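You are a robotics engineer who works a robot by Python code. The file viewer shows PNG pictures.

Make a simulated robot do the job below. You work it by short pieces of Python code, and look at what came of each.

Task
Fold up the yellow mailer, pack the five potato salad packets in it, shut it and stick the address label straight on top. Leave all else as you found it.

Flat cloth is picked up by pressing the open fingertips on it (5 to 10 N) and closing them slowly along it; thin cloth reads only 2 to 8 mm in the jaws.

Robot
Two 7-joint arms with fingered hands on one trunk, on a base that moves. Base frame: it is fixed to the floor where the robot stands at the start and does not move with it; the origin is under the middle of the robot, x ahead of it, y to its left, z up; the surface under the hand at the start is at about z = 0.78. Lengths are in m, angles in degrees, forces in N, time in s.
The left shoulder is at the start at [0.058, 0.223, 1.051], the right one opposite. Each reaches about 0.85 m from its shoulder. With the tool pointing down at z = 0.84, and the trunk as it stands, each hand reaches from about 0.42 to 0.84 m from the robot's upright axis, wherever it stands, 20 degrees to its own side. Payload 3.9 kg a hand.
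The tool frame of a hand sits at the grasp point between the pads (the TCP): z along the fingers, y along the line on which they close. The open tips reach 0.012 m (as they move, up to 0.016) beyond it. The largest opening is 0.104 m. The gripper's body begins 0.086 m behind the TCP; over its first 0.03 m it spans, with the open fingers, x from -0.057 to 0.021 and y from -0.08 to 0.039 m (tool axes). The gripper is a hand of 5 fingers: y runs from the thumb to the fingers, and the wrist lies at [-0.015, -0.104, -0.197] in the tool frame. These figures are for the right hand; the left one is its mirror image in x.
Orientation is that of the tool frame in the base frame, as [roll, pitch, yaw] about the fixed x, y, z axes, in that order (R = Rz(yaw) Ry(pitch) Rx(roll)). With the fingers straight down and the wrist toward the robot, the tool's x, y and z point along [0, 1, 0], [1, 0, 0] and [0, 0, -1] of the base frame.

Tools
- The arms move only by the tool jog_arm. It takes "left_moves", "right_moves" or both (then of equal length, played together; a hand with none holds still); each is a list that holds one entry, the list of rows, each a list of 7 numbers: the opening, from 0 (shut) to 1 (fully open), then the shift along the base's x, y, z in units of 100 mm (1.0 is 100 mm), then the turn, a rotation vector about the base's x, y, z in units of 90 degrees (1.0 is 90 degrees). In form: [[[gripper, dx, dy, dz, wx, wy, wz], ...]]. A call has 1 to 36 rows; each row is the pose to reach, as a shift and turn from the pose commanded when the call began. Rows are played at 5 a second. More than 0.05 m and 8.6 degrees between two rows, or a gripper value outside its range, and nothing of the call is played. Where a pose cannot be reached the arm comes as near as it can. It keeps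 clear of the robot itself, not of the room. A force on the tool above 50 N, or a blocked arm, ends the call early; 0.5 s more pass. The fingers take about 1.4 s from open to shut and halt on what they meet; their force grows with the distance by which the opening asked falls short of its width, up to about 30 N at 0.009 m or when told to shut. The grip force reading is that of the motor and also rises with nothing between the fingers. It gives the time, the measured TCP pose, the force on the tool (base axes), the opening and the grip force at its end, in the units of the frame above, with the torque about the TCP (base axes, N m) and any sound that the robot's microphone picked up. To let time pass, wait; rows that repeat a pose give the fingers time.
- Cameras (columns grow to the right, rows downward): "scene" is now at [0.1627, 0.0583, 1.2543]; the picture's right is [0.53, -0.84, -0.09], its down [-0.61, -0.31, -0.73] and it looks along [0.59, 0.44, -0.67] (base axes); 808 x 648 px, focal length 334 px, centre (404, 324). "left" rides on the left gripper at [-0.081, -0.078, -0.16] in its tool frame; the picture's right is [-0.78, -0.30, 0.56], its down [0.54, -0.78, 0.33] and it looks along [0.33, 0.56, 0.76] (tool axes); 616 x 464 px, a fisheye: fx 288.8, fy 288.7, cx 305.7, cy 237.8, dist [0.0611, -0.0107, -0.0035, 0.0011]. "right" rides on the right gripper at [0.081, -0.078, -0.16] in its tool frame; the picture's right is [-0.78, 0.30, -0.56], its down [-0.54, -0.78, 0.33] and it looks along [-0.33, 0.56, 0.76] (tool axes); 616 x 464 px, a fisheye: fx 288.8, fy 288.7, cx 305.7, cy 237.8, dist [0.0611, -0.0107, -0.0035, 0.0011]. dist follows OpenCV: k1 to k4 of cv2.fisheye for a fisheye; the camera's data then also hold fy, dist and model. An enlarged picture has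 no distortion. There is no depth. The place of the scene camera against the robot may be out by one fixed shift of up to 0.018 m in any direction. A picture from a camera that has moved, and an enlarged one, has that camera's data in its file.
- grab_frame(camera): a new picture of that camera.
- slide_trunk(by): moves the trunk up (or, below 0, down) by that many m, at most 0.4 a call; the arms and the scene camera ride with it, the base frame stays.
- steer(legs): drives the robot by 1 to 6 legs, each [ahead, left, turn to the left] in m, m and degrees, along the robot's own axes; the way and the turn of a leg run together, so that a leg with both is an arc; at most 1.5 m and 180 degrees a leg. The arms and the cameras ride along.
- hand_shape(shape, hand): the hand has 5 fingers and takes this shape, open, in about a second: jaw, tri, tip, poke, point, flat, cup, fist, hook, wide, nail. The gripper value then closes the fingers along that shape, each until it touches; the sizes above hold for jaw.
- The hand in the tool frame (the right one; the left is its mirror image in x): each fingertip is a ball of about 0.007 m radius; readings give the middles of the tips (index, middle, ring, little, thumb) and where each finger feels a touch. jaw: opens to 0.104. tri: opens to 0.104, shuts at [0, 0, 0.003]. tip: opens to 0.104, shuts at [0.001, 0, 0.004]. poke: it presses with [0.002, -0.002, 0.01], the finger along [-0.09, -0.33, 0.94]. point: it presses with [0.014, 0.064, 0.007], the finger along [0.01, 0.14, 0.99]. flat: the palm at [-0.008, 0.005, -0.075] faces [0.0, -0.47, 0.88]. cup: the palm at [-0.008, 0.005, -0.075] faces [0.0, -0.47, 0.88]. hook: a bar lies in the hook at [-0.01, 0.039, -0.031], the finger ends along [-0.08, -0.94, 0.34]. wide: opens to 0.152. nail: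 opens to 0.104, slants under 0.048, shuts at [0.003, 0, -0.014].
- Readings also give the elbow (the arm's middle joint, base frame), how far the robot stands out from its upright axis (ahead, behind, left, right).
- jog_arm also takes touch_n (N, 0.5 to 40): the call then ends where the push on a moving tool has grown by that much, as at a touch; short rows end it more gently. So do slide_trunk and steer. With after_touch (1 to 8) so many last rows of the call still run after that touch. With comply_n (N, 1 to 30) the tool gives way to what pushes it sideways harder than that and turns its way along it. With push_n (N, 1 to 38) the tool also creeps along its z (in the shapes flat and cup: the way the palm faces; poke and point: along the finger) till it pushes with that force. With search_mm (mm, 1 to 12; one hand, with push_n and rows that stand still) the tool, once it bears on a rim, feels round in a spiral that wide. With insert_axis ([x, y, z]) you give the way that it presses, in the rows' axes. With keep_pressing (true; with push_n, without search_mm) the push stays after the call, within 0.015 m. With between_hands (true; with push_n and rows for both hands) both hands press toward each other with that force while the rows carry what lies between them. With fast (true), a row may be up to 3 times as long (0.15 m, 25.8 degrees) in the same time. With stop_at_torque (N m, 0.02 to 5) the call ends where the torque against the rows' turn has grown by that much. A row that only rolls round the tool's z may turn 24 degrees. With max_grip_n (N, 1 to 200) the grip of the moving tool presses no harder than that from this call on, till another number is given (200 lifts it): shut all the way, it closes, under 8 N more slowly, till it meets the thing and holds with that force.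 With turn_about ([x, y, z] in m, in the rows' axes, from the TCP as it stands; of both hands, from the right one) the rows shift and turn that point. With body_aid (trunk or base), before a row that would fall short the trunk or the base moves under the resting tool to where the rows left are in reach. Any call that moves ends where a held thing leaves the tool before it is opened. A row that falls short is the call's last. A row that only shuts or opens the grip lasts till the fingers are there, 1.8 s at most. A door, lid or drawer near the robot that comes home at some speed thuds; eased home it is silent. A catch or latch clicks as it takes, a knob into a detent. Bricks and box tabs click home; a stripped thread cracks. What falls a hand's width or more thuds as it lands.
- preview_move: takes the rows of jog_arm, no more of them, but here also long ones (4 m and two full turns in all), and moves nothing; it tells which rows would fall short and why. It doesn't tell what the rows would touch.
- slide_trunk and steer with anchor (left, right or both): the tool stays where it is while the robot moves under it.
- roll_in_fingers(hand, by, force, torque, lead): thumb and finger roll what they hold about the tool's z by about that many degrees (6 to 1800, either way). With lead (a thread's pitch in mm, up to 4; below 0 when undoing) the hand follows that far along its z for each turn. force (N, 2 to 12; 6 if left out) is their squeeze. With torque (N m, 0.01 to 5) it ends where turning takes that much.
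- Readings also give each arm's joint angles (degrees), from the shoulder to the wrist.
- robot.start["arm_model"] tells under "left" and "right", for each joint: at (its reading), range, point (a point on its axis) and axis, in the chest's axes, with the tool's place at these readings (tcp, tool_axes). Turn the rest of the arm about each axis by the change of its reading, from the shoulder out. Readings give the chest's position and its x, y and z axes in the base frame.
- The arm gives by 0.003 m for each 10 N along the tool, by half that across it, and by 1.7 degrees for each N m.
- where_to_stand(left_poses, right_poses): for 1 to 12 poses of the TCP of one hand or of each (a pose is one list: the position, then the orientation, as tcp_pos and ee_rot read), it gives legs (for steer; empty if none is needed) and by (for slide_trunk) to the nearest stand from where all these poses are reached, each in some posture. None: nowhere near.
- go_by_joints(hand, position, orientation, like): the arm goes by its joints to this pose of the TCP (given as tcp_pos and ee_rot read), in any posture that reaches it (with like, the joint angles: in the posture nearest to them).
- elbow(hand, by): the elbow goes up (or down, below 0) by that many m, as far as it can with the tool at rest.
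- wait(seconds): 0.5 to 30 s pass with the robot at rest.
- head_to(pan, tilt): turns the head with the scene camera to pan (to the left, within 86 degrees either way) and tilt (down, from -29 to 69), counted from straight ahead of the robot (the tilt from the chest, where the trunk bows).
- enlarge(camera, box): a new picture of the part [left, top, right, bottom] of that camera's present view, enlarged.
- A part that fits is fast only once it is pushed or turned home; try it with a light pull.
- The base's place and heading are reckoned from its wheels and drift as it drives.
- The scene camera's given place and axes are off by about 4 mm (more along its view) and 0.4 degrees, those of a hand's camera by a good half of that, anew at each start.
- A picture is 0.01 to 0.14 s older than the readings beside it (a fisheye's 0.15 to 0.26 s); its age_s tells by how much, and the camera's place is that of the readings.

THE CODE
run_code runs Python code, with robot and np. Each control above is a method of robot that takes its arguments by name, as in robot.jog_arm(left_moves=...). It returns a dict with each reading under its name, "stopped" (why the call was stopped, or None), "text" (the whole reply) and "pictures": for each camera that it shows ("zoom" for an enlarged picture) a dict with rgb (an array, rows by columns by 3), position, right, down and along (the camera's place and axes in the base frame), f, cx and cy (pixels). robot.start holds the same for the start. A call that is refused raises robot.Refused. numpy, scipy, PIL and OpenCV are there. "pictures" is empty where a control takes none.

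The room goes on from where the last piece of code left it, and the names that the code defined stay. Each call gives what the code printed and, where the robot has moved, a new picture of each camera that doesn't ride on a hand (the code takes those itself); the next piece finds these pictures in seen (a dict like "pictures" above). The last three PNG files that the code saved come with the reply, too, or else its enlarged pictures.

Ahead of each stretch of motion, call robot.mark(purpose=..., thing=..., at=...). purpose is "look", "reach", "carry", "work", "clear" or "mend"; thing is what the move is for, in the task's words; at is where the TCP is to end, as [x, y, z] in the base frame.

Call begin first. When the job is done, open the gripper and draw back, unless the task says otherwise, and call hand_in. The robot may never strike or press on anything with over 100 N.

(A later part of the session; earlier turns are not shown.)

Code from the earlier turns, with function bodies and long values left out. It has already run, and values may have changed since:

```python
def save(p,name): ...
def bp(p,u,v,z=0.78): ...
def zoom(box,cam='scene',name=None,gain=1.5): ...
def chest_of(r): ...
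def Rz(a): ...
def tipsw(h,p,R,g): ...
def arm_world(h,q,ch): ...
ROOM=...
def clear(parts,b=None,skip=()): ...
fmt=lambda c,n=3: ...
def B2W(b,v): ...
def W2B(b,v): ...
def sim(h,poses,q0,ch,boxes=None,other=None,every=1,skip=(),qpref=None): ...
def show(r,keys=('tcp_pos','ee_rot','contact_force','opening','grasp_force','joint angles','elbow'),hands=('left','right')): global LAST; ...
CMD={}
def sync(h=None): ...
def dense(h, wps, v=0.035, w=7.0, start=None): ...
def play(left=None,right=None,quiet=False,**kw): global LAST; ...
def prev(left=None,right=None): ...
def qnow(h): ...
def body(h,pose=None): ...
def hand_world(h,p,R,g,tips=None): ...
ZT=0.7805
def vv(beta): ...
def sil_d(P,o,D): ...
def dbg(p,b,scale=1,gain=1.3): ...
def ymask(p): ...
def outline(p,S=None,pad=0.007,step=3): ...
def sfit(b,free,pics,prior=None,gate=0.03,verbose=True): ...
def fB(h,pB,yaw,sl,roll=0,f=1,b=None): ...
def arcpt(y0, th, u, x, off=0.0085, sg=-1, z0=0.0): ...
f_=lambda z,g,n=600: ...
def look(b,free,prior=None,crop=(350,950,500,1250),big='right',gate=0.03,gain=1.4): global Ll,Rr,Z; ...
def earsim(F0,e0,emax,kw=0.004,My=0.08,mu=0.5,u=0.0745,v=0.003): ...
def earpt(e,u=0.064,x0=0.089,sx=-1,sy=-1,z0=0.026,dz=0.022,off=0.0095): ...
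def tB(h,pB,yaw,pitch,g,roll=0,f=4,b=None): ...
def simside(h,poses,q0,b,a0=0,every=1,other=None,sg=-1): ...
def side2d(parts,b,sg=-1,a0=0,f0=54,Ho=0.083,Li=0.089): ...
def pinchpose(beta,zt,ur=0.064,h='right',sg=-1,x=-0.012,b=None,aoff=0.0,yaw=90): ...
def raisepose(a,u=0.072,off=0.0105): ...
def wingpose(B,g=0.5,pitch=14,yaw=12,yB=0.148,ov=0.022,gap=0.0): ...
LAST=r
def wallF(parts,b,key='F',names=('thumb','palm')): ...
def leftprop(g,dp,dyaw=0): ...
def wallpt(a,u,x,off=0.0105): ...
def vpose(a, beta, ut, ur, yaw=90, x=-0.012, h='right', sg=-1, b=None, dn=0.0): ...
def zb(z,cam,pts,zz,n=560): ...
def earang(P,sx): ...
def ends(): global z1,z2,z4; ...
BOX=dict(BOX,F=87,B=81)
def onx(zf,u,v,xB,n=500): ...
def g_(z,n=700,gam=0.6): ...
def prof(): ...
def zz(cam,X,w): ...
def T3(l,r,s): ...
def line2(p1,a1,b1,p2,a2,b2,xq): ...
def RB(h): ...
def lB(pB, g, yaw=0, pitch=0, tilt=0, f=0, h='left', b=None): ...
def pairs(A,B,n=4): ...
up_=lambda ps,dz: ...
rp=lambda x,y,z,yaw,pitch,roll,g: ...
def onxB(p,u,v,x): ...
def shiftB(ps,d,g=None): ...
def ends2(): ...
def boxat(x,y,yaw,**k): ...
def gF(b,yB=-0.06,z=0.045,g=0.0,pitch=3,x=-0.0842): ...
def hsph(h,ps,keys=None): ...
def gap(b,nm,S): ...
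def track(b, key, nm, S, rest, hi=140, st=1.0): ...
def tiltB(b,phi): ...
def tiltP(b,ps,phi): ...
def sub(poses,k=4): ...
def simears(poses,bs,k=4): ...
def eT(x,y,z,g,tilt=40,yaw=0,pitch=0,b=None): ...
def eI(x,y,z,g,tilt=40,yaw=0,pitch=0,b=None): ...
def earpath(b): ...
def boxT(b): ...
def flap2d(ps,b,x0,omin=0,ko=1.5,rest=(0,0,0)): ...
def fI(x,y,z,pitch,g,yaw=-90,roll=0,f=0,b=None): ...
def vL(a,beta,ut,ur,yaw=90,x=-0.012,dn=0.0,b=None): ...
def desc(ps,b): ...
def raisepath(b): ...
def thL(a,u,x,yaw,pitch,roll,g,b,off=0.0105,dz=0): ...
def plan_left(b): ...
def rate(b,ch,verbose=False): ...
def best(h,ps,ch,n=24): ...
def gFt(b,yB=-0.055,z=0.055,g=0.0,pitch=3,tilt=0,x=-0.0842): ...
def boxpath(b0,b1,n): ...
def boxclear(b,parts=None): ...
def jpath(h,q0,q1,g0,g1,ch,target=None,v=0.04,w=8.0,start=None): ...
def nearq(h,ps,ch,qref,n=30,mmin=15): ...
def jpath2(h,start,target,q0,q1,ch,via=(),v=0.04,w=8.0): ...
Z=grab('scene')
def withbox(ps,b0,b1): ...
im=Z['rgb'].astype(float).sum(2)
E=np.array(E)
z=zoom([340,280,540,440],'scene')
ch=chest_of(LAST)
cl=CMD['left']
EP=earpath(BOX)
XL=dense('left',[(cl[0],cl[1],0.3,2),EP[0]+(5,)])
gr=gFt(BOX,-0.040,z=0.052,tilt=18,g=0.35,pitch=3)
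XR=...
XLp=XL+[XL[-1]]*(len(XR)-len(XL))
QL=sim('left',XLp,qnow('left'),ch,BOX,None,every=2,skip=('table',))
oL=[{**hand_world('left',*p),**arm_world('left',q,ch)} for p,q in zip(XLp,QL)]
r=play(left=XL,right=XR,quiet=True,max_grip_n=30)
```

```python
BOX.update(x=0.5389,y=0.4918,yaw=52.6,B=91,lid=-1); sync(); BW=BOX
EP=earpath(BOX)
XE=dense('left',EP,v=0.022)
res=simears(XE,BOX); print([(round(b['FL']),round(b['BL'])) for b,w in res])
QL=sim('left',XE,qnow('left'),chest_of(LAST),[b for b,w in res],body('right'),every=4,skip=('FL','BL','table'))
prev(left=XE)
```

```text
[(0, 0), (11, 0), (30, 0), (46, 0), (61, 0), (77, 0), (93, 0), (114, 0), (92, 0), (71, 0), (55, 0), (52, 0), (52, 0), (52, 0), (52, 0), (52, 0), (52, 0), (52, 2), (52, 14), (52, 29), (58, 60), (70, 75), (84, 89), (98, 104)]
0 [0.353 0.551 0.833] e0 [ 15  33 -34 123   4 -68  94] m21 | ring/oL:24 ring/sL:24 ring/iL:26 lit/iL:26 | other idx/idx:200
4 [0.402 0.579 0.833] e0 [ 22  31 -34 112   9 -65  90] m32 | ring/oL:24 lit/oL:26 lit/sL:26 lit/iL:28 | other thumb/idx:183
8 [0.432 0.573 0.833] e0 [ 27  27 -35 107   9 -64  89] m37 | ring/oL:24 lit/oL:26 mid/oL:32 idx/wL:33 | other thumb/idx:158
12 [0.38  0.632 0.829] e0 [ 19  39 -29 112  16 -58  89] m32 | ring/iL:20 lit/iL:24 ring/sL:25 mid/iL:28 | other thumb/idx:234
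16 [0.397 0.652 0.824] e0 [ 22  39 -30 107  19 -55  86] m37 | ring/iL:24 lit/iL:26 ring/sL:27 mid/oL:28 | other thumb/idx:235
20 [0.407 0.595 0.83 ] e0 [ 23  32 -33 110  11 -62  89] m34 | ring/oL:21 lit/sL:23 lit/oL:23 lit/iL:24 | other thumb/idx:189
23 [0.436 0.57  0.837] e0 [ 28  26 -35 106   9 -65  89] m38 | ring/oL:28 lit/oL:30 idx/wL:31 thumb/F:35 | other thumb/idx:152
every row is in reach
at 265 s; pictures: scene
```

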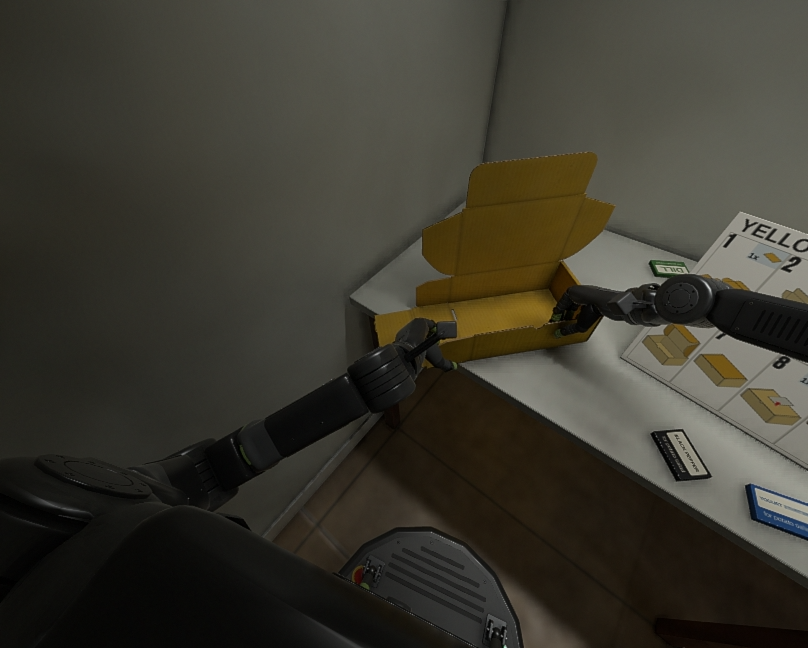

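```python
robot.mark(purpose='work',thing='yellow mailer: left front ear in',at=[float(v) for v in XE[15][0]])
r=play(left=XE[:16],quiet=True); show(r)
b=look(dict(BOX,FL=52),['x','y','yaw','B','FL'],crop=(300,900,700,1450),big='right')
```

```text
t 269.0 stopped: None
  left tcp_pos [0.3823, 0.6618, 0.825] ee_rot [-179.8, 39.9, 142.6] contact [-0.8, -1.0, -0.1] opening 0.0999 grasp_f 0.0 joint a [20.1, 42.0, -28.2, 109.2, 20.6, -54.8, 86.2] elbow [-0.0841, 0.7233, 0.9268]
  right tcp_pos [0.5192, 0.4006, 0.8387] ee_rot [176.8, -17.9, 147.7] contact [-0.2, 0.7, 0.4] opening 0.0002 grasp_f 30.2 joint a [93.2, 31.1, -117.6, 76.8, 121.5, -22.7, -6.2] elbow [0.3795, 0.0277, 1.151]
  > right_touch: [[0.0073, 0.002, 0.0045], [-0.0079, -0.0024, 0.003], [-0.0254, -0.0049, -0.002], -, [-0.0002, -0.003, 0.0012]]
  > left joints allow a turn about the tool's z of: [350.0, -120.0]
code75:42: RuntimeWarning: invalid value encountered in sqrt
  e=np.abs(s_.fun[:-len(free)]); sd=np.sqrt(np.diag(np.linalg.pinv(s_.jac.T@s_.jac)))*4
sfit {'x': '0.5443±1.0', 'y': '0.4887±0.7', 'yaw': '45.1±0.3', 'B': '91.0±0.5', 'FL': '6.0±nan'} n [264, 282, 257] med 1.5 in2mm 60%
left [[0.067, 0.238, 0.043], [0.066, 0.25, 0.031], [0.065, 0.266, 0.023], [0.056, 0.288, 0.029], [-0.052, 0.229, 0.041]]
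right [[-0.076, -0.036, 0.054], [-0.075, -0.052, 0.05], [-0.075, -0.07, 0.048], [-0.071, -0.087, 0.055], [-0.088, -0.045, 0.053]]
at 269 s; pictures: scene, a.png, b.png
```

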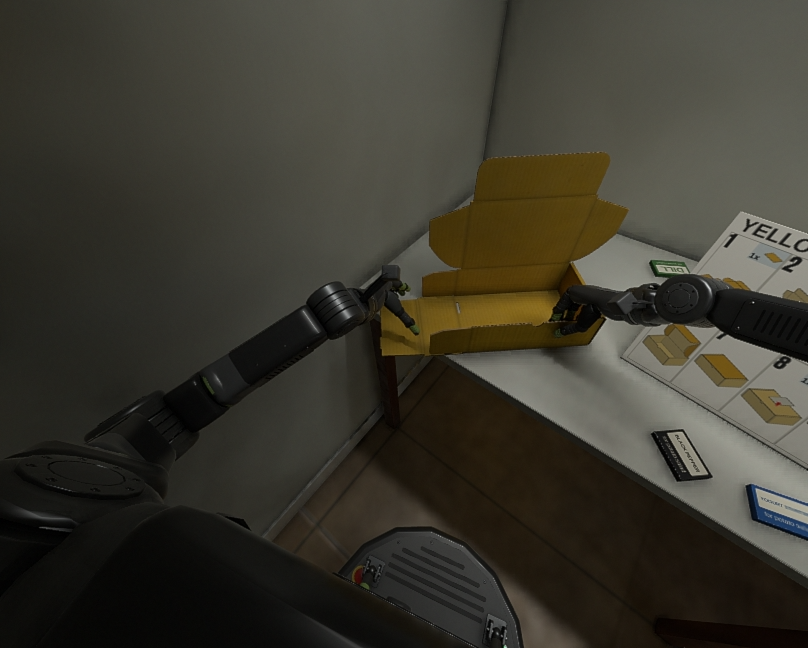

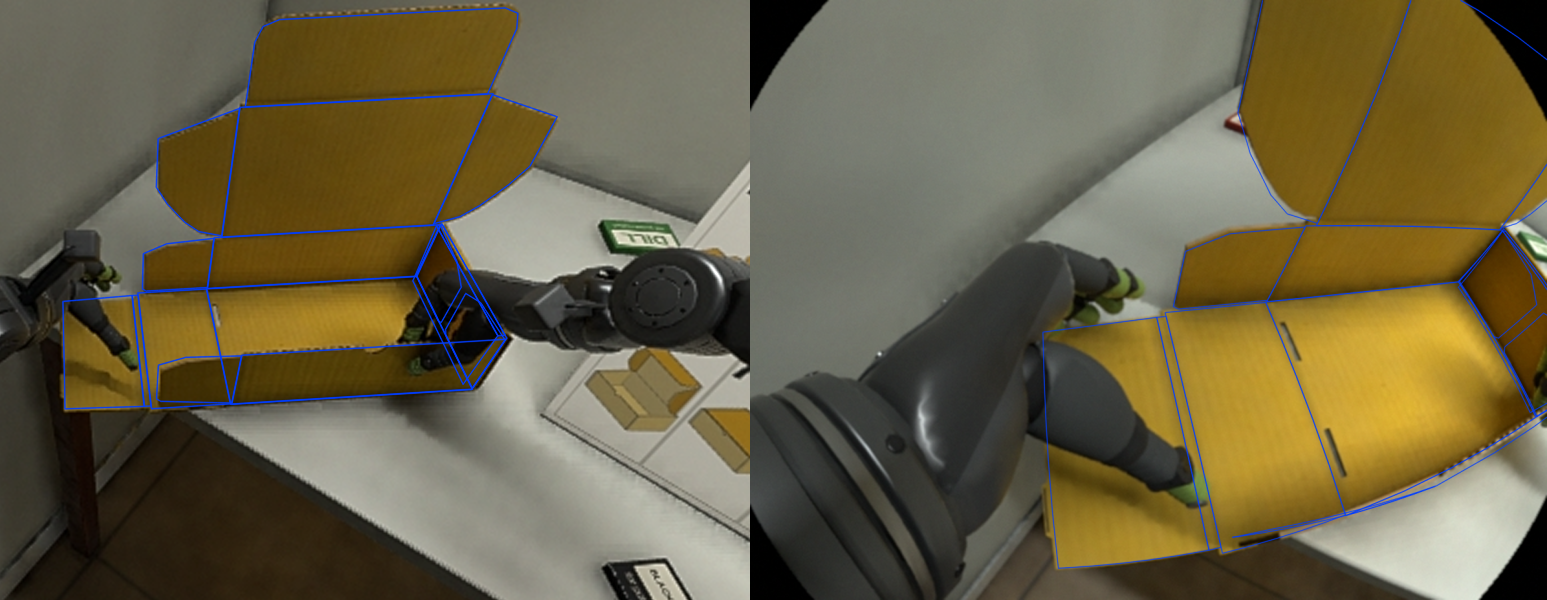

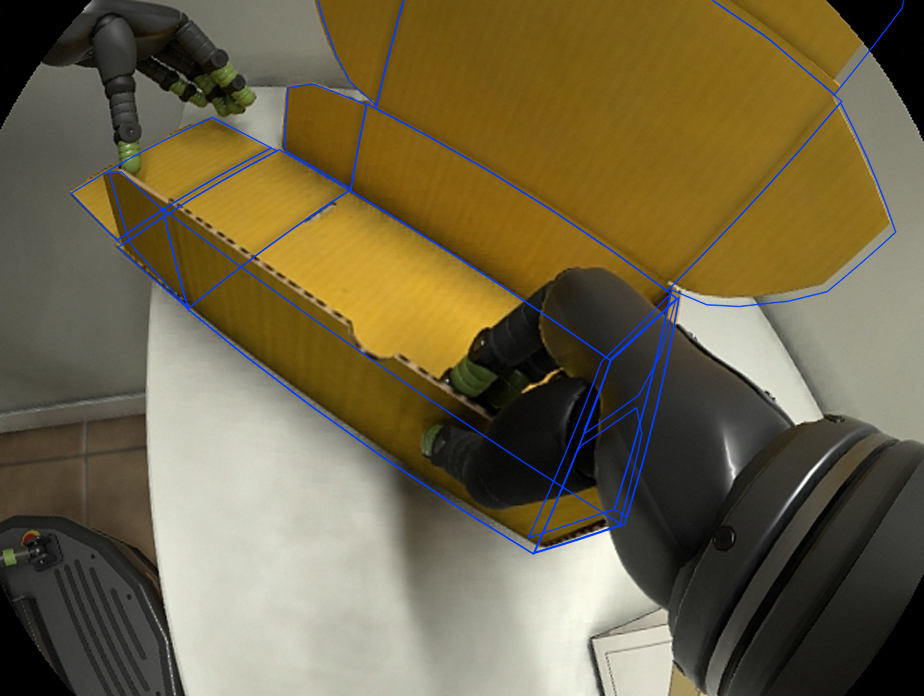

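```python
BOX.update(x=0.5443,y=0.4887,yaw=45.1,FL=4)
za=zz('left',B2W(BOX,(-0.082,0.185,0.02)),50); zb_=zz('left',B2W(BOX,(0.083,0.175,0.005)),45); zc=zz('scene',B2W(BOX,(-0.083,0.17,0.01)),26)
save(np.hstack([f_(za,1.8,640),f_(zb_,1.8,640),f_(zc,2.2,640)]),'a.png')
za=zz('right',B2W(BOX,(-0.083,0.17,0.01)),30); zb_=zz('right',B2W(BOX,(0.083,0.17,0.005)),26); zc=zz('scene',B2W(BOX,(0.083,0.17,0.01)),24)
save(np.hstack([f_(za,2,640),f_(zb_,1.8,640),f_(zc,2.2,640)]),'b.png')
print(LAST['text'])
```

```text
time: 269.0
left_tcp_pos: [0.3823, 0.6618, 0.825]
left_ee_rot: [-179.8, 39.9, 142.6]
left_contact_force: [-0.8, -1.0, -0.1]
left_moment: [-0.02, -0.04, 0.02]
left_opening: 0.0999
left_grasp_force: 0.0
left_shape: jaw
left_fingertips: [[-0.0054, 0.0585, 0.0033], [0.0108, 0.0585, 0.0046], [0.0282, 0.0603, 0.0007], [0.0424, 0.054, -0.0184], [0.0007, -0.0606, 0.0008]]
left_joint angles: [20.1, 42.0, -28.2, 109.2, 20.6, -54.8, 86.2]
left_elbow: [-0.0841, 0.7233, 0.9268]
right_tcp_pos: [0.5192, 0.4006, 0.8387]
right_ee_rot: [176.8, -17.9, 147.7]
right_contact_force: [-0.2, 0.7, 0.4]
right_moment: [-0.03, -0.04, -0.01]
right_opening: 0.0002
right_grasp_force: 30.2
right_shape: jaw
right_fingertips: [[0.0062, 0.006, 0.0043], [-0.0099, 0.0029, 0.0033], [-0.0268, -0.0006, -0.001], [-0.0418, 0.0003, -0.0125], [0.0005, -0.0075, 0.0028]]
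right_touch: [[0.0073, 0.002, 0.0045], [-0.0079, -0.0024, 0.003], [-0.0254, -0.0049, -0.002], -, [-0.0002, -0.003, 0.0012]]
right_joint angles: [93.2, 31.1, -117.6, 76.8, 121.5, -22.7, -6.2]
right_elbow: [0.3795, 0.0277, 1.151]
left joints allow a turn about the tool's z of: [350.0, -120.0]
trunk travel left (down, up): [-0.274, 0.118]
robot x, y, heading: [-0.0443, 0.2753, 20.0]
stands out: [0.639, 0.381, 0.516, 0.456]
chest position: [-0.0554, 0.2693, 1.159]
chest axes: [[0.9373, 0.3445, -0.0526], [-0.345, 0.9386, -0.0005], [0.0492, 0.0186, 0.9986]]
head pan, tilt: [22.0, 48.0]
at 269 s; pictures: a.png, b.png
```

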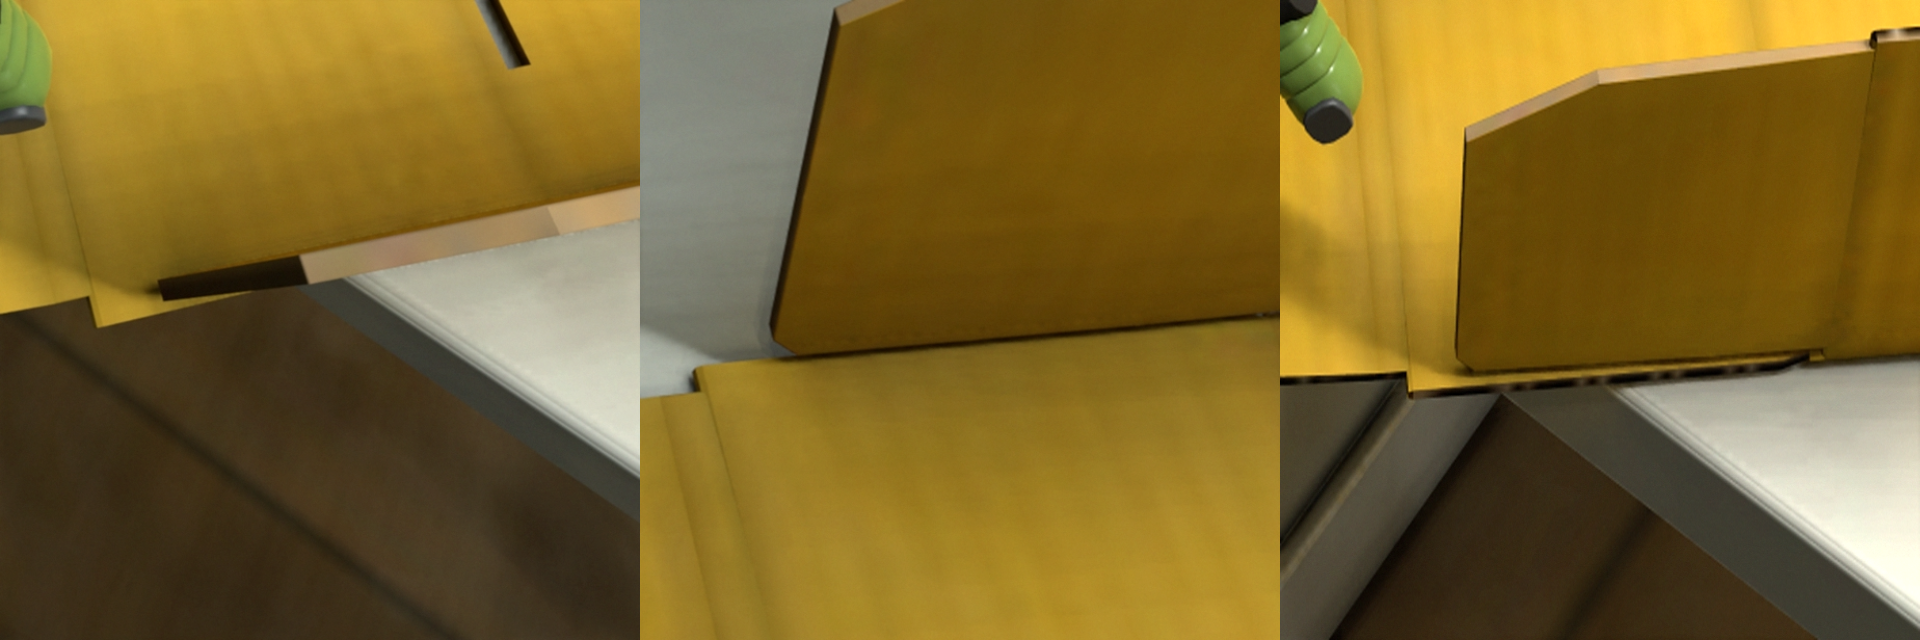

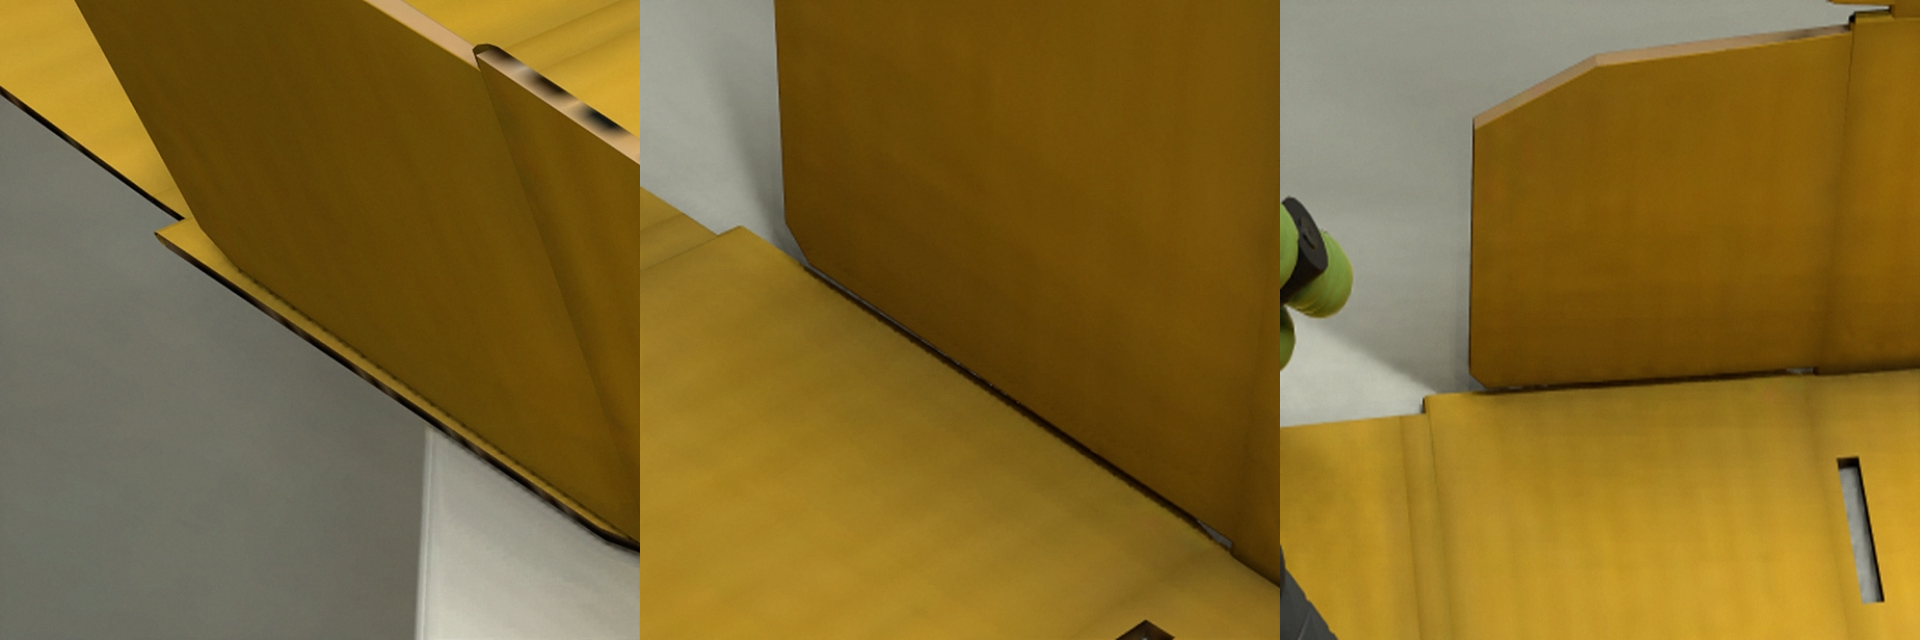

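```python
cr=CMD['right']; DPS=12
pv=cr[0]; c1=pv[:2]+(Rz(DPS)@(np.array([BOX['x'],BOX['y'],0])-[pv[0],pv[1],0]))[:2]
BN=dict(BOX,x=c1[0],y=c1[1],yaw=BOX['yaw']+DPS); print(np.round(c1,4),BN['yaw'])
def earpath2(b):
    return [eI(0.100,0.186,0.044,0.6,b=b),eI(0.064,0.178,0.044,0.5,b=b),eI(0.040,0.160,0.048,0.38,b=b),eI(0.030,0.134,0.050,0.35,b=b),eI(0.031,0.114,0.050,0.35,b=b),
        eI(0.030,0.178,0.048,0.5,b=b),eT(-0.062,0.222,0.046,0.7,b=b),eT(-0.102,0.220,0.046,0.95,yaw=4,b=b),eT(-0.100,0.182,0.046,1.0,yaw=10,b=b),
        eT(-0.064,0.176,0.046,0.85,yaw=5,b=b),eT(-0.040,0.158,0.048,0.6,b=b),eT(-0.030,0.133,0.052,0.44,b=b),eT(-0.030,0.120,0.052,0.44,b=b)]
EP=earpath2(BN)
XE=dense('left',EP,v=0.022)
for i,((b,who),ps) in enumerate(zip(simears(XE,BN),XE)):
    t=tipsw('left',*ps); print(i,np.round(W2B(BN,t[0]),3),np.round(W2B(BN,t[4]),3),'g%.2f F%.0f(%s) B%.0f(%s)'%(ps[2],b['FL'],who['FL'],b['BL'],who['BL']),fmt(clear(hand_world('left',*ps),b,skip=('FL','BL')),2))
for t in np.linspace(0,1,5):
    c1=pv[:2]+(Rz(DPS*t)@(np.array([BOX['x'],BOX['y'],0])-[pv[0],pv[1],0]))[:2]; print(fmt(clear(hand_world('left',*CMD['left']),dict(BOX,x=c1[0],y=c1[1],yaw=BOX['yaw']+DPS*t),skip=('table','oL','sL','iL')),2))
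prev(right=dense('right',[(pv,Rz(DPS)@cr[1],0.0)]))
```

```text
[0.5253 0.4917] 57.1
0 [0.1   0.186 0.044] [0.023 0.191 0.041] g0.60 F0(-) B0(-) ring/table:20 lit/table:23
1 [0.082 0.182 0.044] [0.01  0.187 0.041] g0.55 F0(-) B10(idx) ring/oL:17 ring/sL:17
2 [0.064 0.178 0.044] [-0.003  0.183  0.041] g0.50 F0(-) B29(idx) ring/oL:17 ring/sL:17
3 [0.052 0.169 0.046] [-0.009  0.174  0.043] g0.44 F0(-) B45(idx) ring/oL:19 lit/iL:21
4 [0.04  0.16  0.048] [-0.015  0.165  0.045] g0.38 F0(-) B60(idx) ring/oL:21 lit/sL:23
5 [0.035 0.147 0.049] [-0.018  0.152  0.046] g0.36 F0(-) B75(idx) ring/oL:22 lit/oL:24
6 [0.03  0.134 0.05 ] [-0.021  0.139  0.047] g0.35 F0(-) B90(idx) ring/oL:23 lit/oL:24
7 [0.031 0.114 0.05 ] [-0.02   0.119  0.047] g0.35 F0(-) B112(idx) ring/oL:23 lit/oL:24
8 [0.031 0.135 0.049] [-0.026  0.141  0.046] g0.40 F0(-) B89(idx) ring/oL:22 lit/oL:24
9 [0.03  0.157 0.049] [-0.031  0.162  0.045] g0.45 F0(-) B68(idx) ring/oL:22 lit/oL:24
10 [0.03  0.178 0.048] [-0.037  0.183  0.045] g0.50 F0(-) B52(idx) ring/oL:21 ring/sL:21
11 [0.028 0.197 0.049] [-0.05   0.203  0.045] g0.60 F0(-) B51(-) ring/iL:21 ring/sL:23
12 [0.026 0.217 0.049] [-0.062  0.222  0.046] g0.70 F0(-) B51(-) ring/iL:22 lit/iL:25
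13 [0.019 0.218 0.047] [-0.082  0.221  0.046] g0.82 F0(-) B51(-) ring/iL:19 lit/iL:23
14 [0.012 0.221 0.044] [-0.102  0.22   0.046] g0.95 F0(-) B51(-) ring/iL:16 lit/iL:21
15 [0.015 0.206 0.04 ] [-0.101  0.201  0.046] g0.97 F0(-) B51(-) ring/iL:12 lit/iL:17
16 [0.018 0.192 0.036] [-0.1    0.182  0.046] g1.00 F5(thumb) B51(-) ring/iL:8 ring/sL:9
17 [0.029 0.185 0.04 ] [-0.082  0.179  0.046] g0.93 F17(thumb) B51(-) ring/sL:12 ring/iL:12
18 [0.04  0.177 0.044] [-0.064  0.176  0.046] g0.85 F31(thumb) B51(-) ring/oL:16 ring/sL:16
19 [0.039 0.165 0.048] [-0.052  0.167  0.047] g0.72 F47(thumb) B57(idx) ring/oL:20 lit/iL:23
20 [0.037 0.153 0.051] [-0.04   0.158  0.048] g0.60 F63(thumb) B69(idx) ring/oL:24 lit/oL:27
21 [0.034 0.14  0.053] [-0.035  0.145  0.05 ] g0.52 F78(thumb) B83(idx) ring/oL:26 lit/oL:28
22 [0.031 0.128 0.055] [-0.03   0.133  0.052] g0.44 F92(thumb) B98(idx) ring/oL:28 lit/oL:30
23 [0.031 0.115 0.055] [-0.03   0.12   0.052] g0.44 F106(thumb) B112(idx) ring/oL:28 lit/oL:30
thumb/FL:30 idx/BL:31
idx/BL:20 mid/BL:33
idx/BL:16 mid/BL:27
idx/BL:22 mid/BL:28
idx/BL:29 mid/BL:36
every row is in reach
at 269 s; pictures: scene
```

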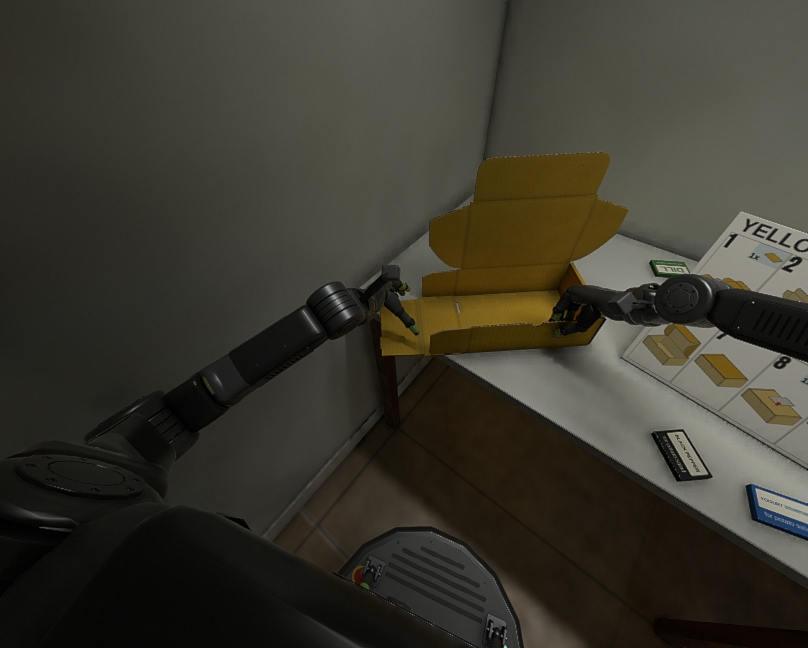

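```python
robot.mark(purpose='mend',thing='yellow mailer: turn it back and press it on the table',at=[float(v) for v in pv])
r=play(right=dense('right',[(pv,Rz(DPS)@cr[1],0.0,3),(pv+[0,0,-0.006],None,0.0,2)]),quiet=True); show(r)
b=look(BN,['x','y','yaw','B'],crop=(300,900,700,1450),big='right')
```

```text
t 270.4 stopped: None
  left tcp_pos [0.3822, 0.6617, 0.827] ee_rot [-179.8, 39.9, 142.6] contact [0.1, -0.5, 0.0] opening 0.0999 grasp_f 0.1 joint a [20.1, 41.9, -28.2, 109.1, 20.6, -54.8, 86.1] elbow [-0.0841, 0.7233, 0.9268]
  right tcp_pos [0.521, 0.4015, 0.8363] ee_rot [176.7, -17.9, 159.4] contact [-1.2, -2.7, 8.4] opening 0.0002 grasp_f 29.8 joint a [85.4, 30.0, -104.6, 67.4, 127.1, -37.1, -27.3] elbow [0.3771, 0.0371, 1.1138]
  > right_touch: [[0.007, 0.0018, 0.0036], [-0.0092, -0.0018, 0.0029], [-0.0262, -0.0072, -0.0018], -, [0.0004, -0.0029, 0.0021]]
  > right joints allow a turn about the tool's z of: [30.0, -40.0]
sfit {'x': '0.5371±0.8', 'y': '0.4933±0.6', 'yaw': '54.0±0.3', 'B': '92.1±0.3'} n [252, 246, 251] med 1.2 in2mm 65%
left [[0.104, 0.216, 0.045], [0.104, 0.228, 0.033], [0.106, 0.244, 0.025], [0.101, 0.269, 0.03], [-0.015, 0.226, 0.043]]
right [[-0.08, -0.032, 0.051], [-0.079, -0.05, 0.047], [-0.079, -0.066, 0.047], [-0.073, -0.083, 0.052], [-0.091, -0.041, 0.05]]
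at 270 s; pictures: scene, a.png, b.png
```

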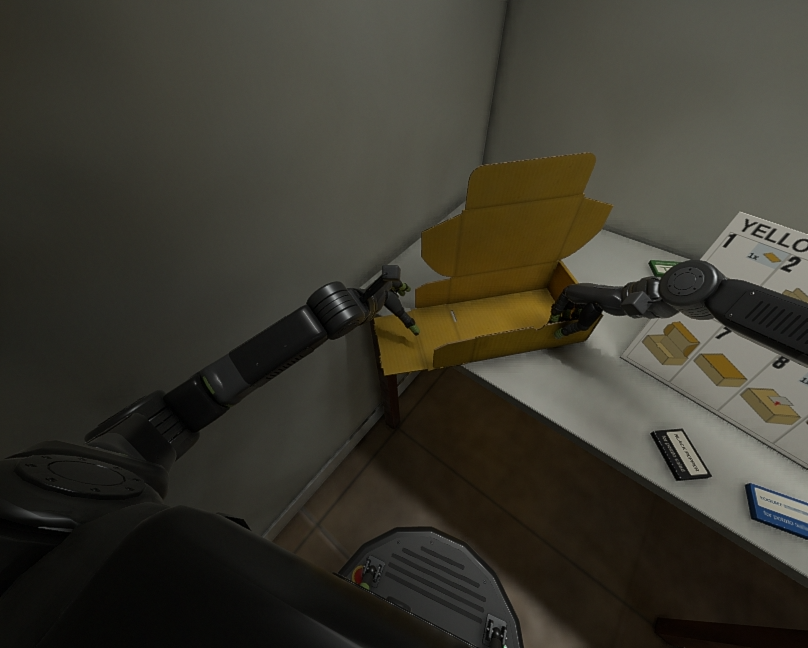

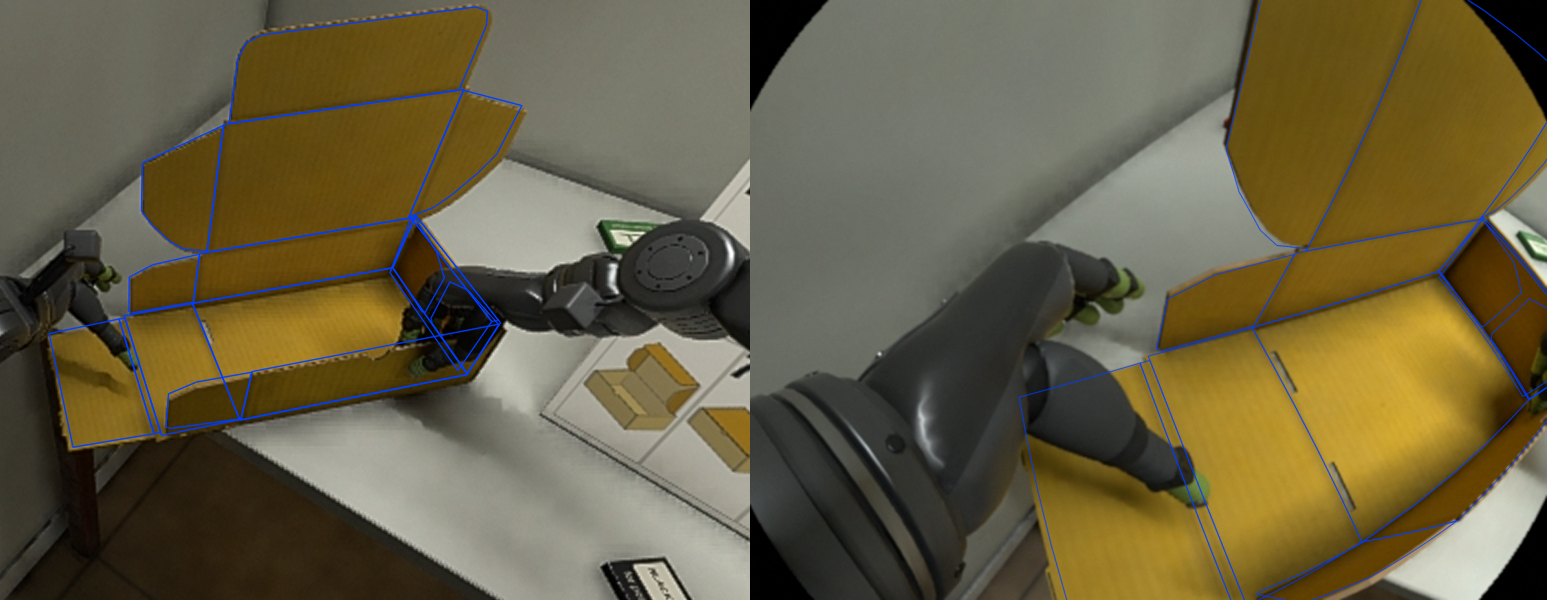

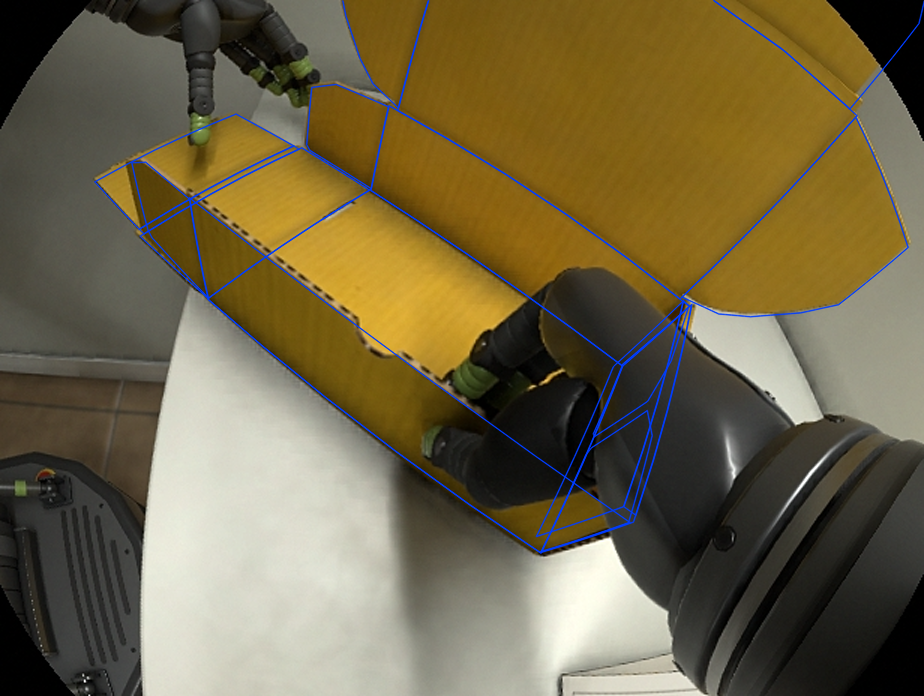

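```python
BOX.update(x=0.536,y=0.4935,yaw=54.3,B=91,FL=0,BL=0); BW=BOX
EP=earpath2(BOX)
XE=dense('left',EP[:8],v=0.022)
cr=CMD['right']; XR=dense('right',[(cr[0]+[0,0,-0.0045],None,0.0,2)])
print([(round(b['FL']),round(b['BL'])) for b,w in simears(XE,BOX)])
robot.mark(purpose='work',thing='yellow mailer: left back ear in',at=[float(v) for v in XE[-1][0]])
r=play(left=XE,right=XR,quiet=True); show(r)
b=look(dict(BOX,BL=45),['x','y','yaw','BL'],crop=(300,900,700,1450),big='left')
```

```text
[(0, 0), (0, 0), (0, 10), (0, 29), (0, 45), (0, 60), (0, 75), (0, 90), (0, 112), (0, 89), (0, 68), (0, 52), (0, 51), (0, 51), (0, 51), (0, 51)]
t 274.9 stopped: None
  left tcp_pos [0.3276, 0.587, 0.8278] ee_rot [-177.0, 40.1, 149.4] contact [0.6, -0.4, 0.8] opening 0.0954 grasp_f 0.0 joint a [10.0, 36.4, -28.6, 124.9, 5.7, -68.5, 96.6] elbow [-0.1133, 0.6846, 0.893]
  right tcp_pos [0.5199, 0.4018, 0.836] ee_rot [176.5, -17.9, 159.2] contact [-2.3, -3.4, 16.0] opening 0.0002 grasp_f 29.9 joint a [85.0, 29.8, -104.4, 66.9, 127.1, -37.0, -27.5] elbow [0.3765, 0.035, 1.1144]
  > right_touch: [[0.0072, 0.0018, 0.0038], [-0.0087, -0.0034, 0.0027], [-0.0251, -0.0067, -0.003], -, [0.0, -0.0045, 0.0018]]
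  > left joints allow a turn about the tool's z of: [340.0, -60.0]
  > right joints allow a turn about the tool's z of: [30.0, -40.0]
sfit {'x': '0.5365±0.9', 'y': '0.4917±0.6', 'yaw': '54.1±0.3', 'BL': '54.1±1.5'} n [207, 288, 230] med 1.7 in2mm 55%
left [[0.011, 0.222, 0.044], [0.011, 0.235, 0.032], [0.009, 0.25, 0.024], [0.007, 0.272, 0.029], [-0.103, 0.221, 0.046]]
right [[-0.079, -0.032, 0.051], [-0.078, -0.048, 0.047], [-0.079, -0.065, 0.047], [-0.072, -0.082, 0.052], [-0.091, -0.04, 0.051]]
at 275 s; pictures: scene, a.png, b.png
```

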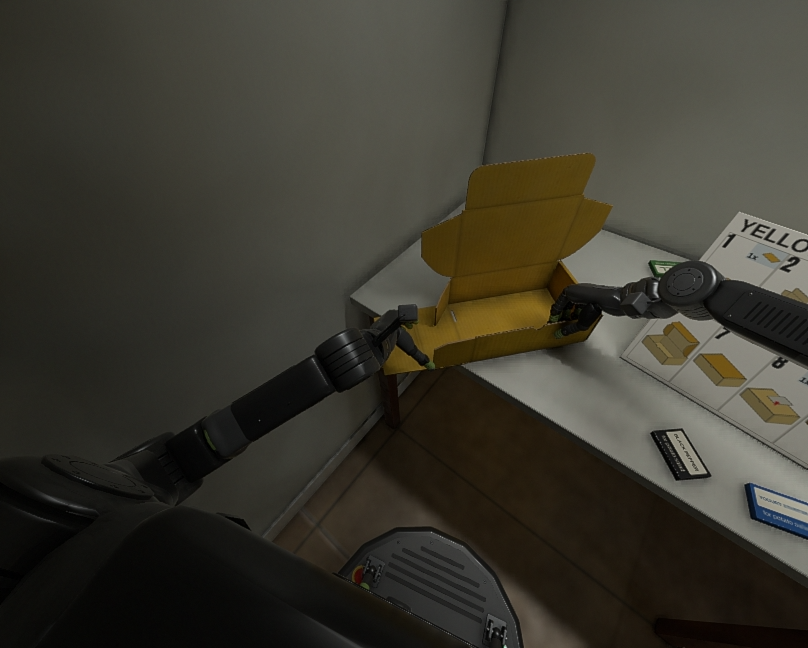

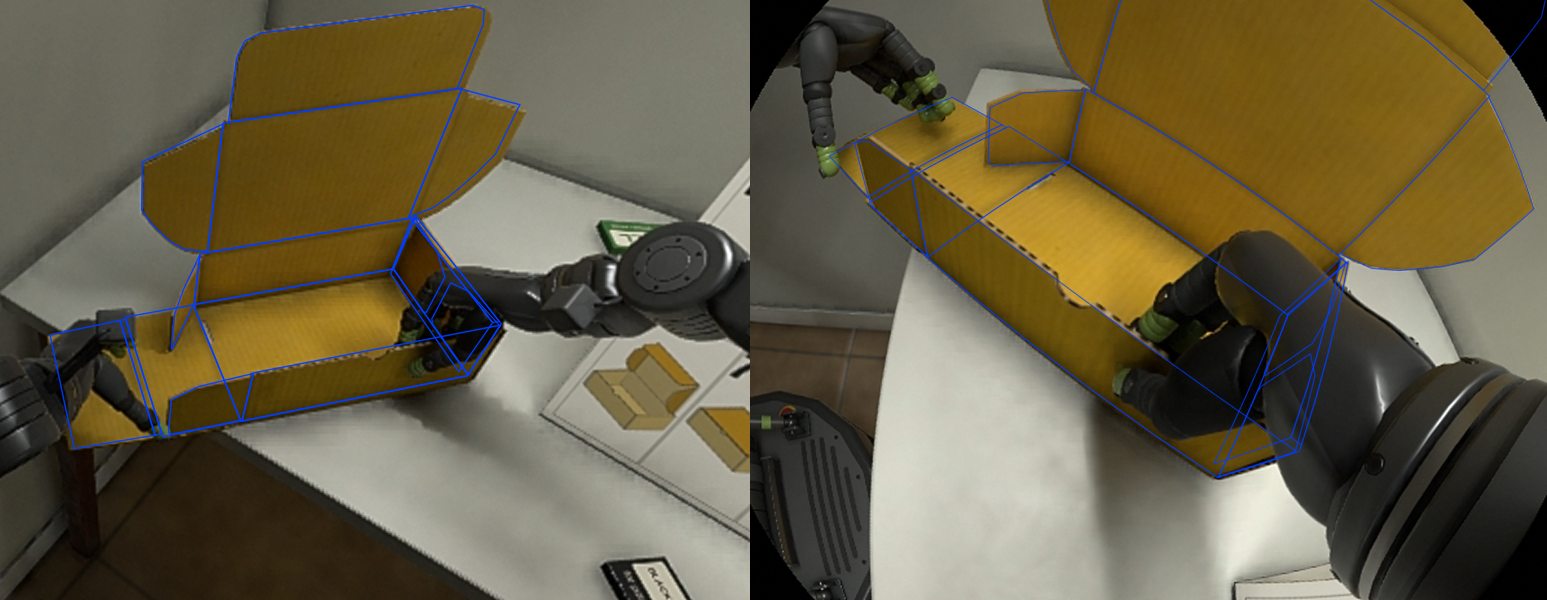

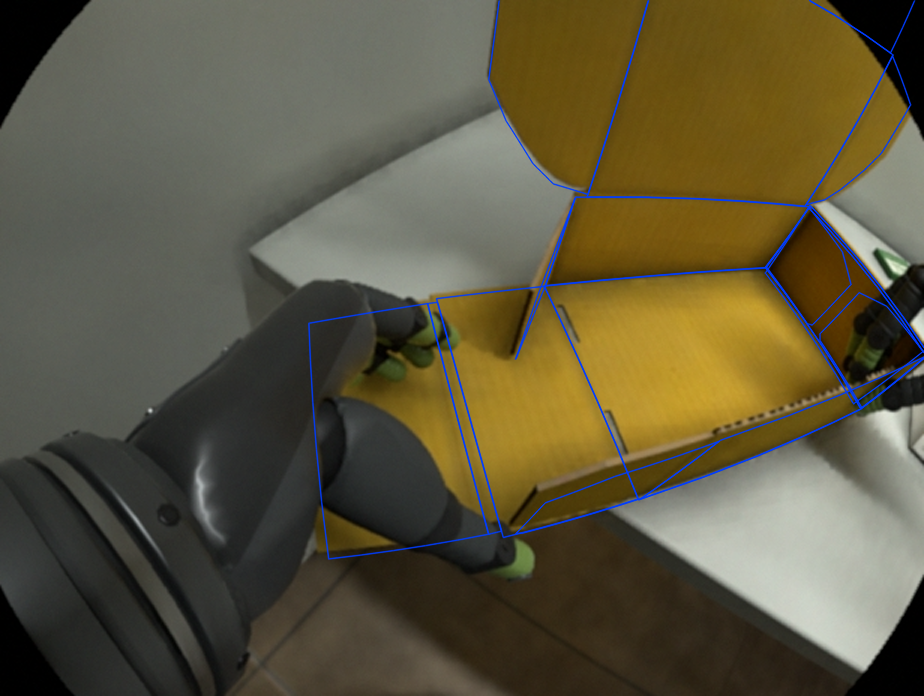

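```python
BOX.update(x=0.5363,y=0.4925,yaw=54.2,FL=3,BL=54); BW=BOX
EP=earpath2(BOX)
XE=dense('left',EP[8:-1]+[eT(-0.031,0.124,0.052,0.44,b=BOX)],v=0.02)
XR=dense('right',[shiftB(CMD['right'],(-0.0025,0,0))+(2,)])
robot.mark(purpose='work',thing='yellow mailer: both left ears in',at=[float(v) for v in XE[-1][0]])
r=play(left=XE,right=XR,quiet=True); show(r)
b=look(dict(BOX,BL=105,FL=100),['x','y','yaw'],crop=(300,900,700,1450),big='right')
```

```text
t 277.3 stopped: None
  left tcp_pos [0.4334, 0.5667, 0.8356] ee_rot [180.0, 40.2, 144.2] contact [-1.0, 0.3, 0.4] opening 0.0618 grasp_f 11.3 joint a [26.8, 25.0, -35.7, 107.1, 5.8, -66.6, 90.9] elbow [-0.0112, 0.6589, 0.8855]
  right tcp_pos [0.5194, 0.3991, 0.8366] ee_rot [176.4, -18.1, 159.4] contact [0.9, 1.0, 13.2] opening 0.0002 grasp_f 29.8 joint a [86.0, 30.2, -106.0, 67.7, 129.2, -36.2, -28.6] elbow [0.3808, 0.0343, 1.1167]
  > left_touch: [[-0.0095, 0.0328, 0.0121], -, -, -, [-0.0021, -0.0401, 0.0131]]
  > right_touch: [[0.0075, 0.0021, 0.0043], [-0.0088, -0.0017, 0.0033], [-0.0243, -0.007, -0.003], -, [-0.0008, -0.0031, 0.0016]]
  > left joints allow a turn about the tool's z of: [350.0, -110.0]
  > right joints allow a turn about the tool's z of: [30.0, -40.0]
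sfit {'x': '0.5344±0.7', 'y': '0.49±0.5', 'yaw': '53.4±0.2'} n [227, 338, 220] med 2.1 in2mm 47%
left [[0.033, 0.12, 0.053], [0.038, 0.133, 0.043], [0.035, 0.149, 0.035], [0.036, 0.168, 0.034], [-0.034, 0.125, 0.049]]
right [[-0.078, -0.034, 0.053], [-0.076, -0.051, 0.047], [-0.077, -0.068, 0.049], [-0.07, -0.084, 0.052], [-0.089, -0.042, 0.052]]
at 277 s; pictures: scene, a.png, b.png
```

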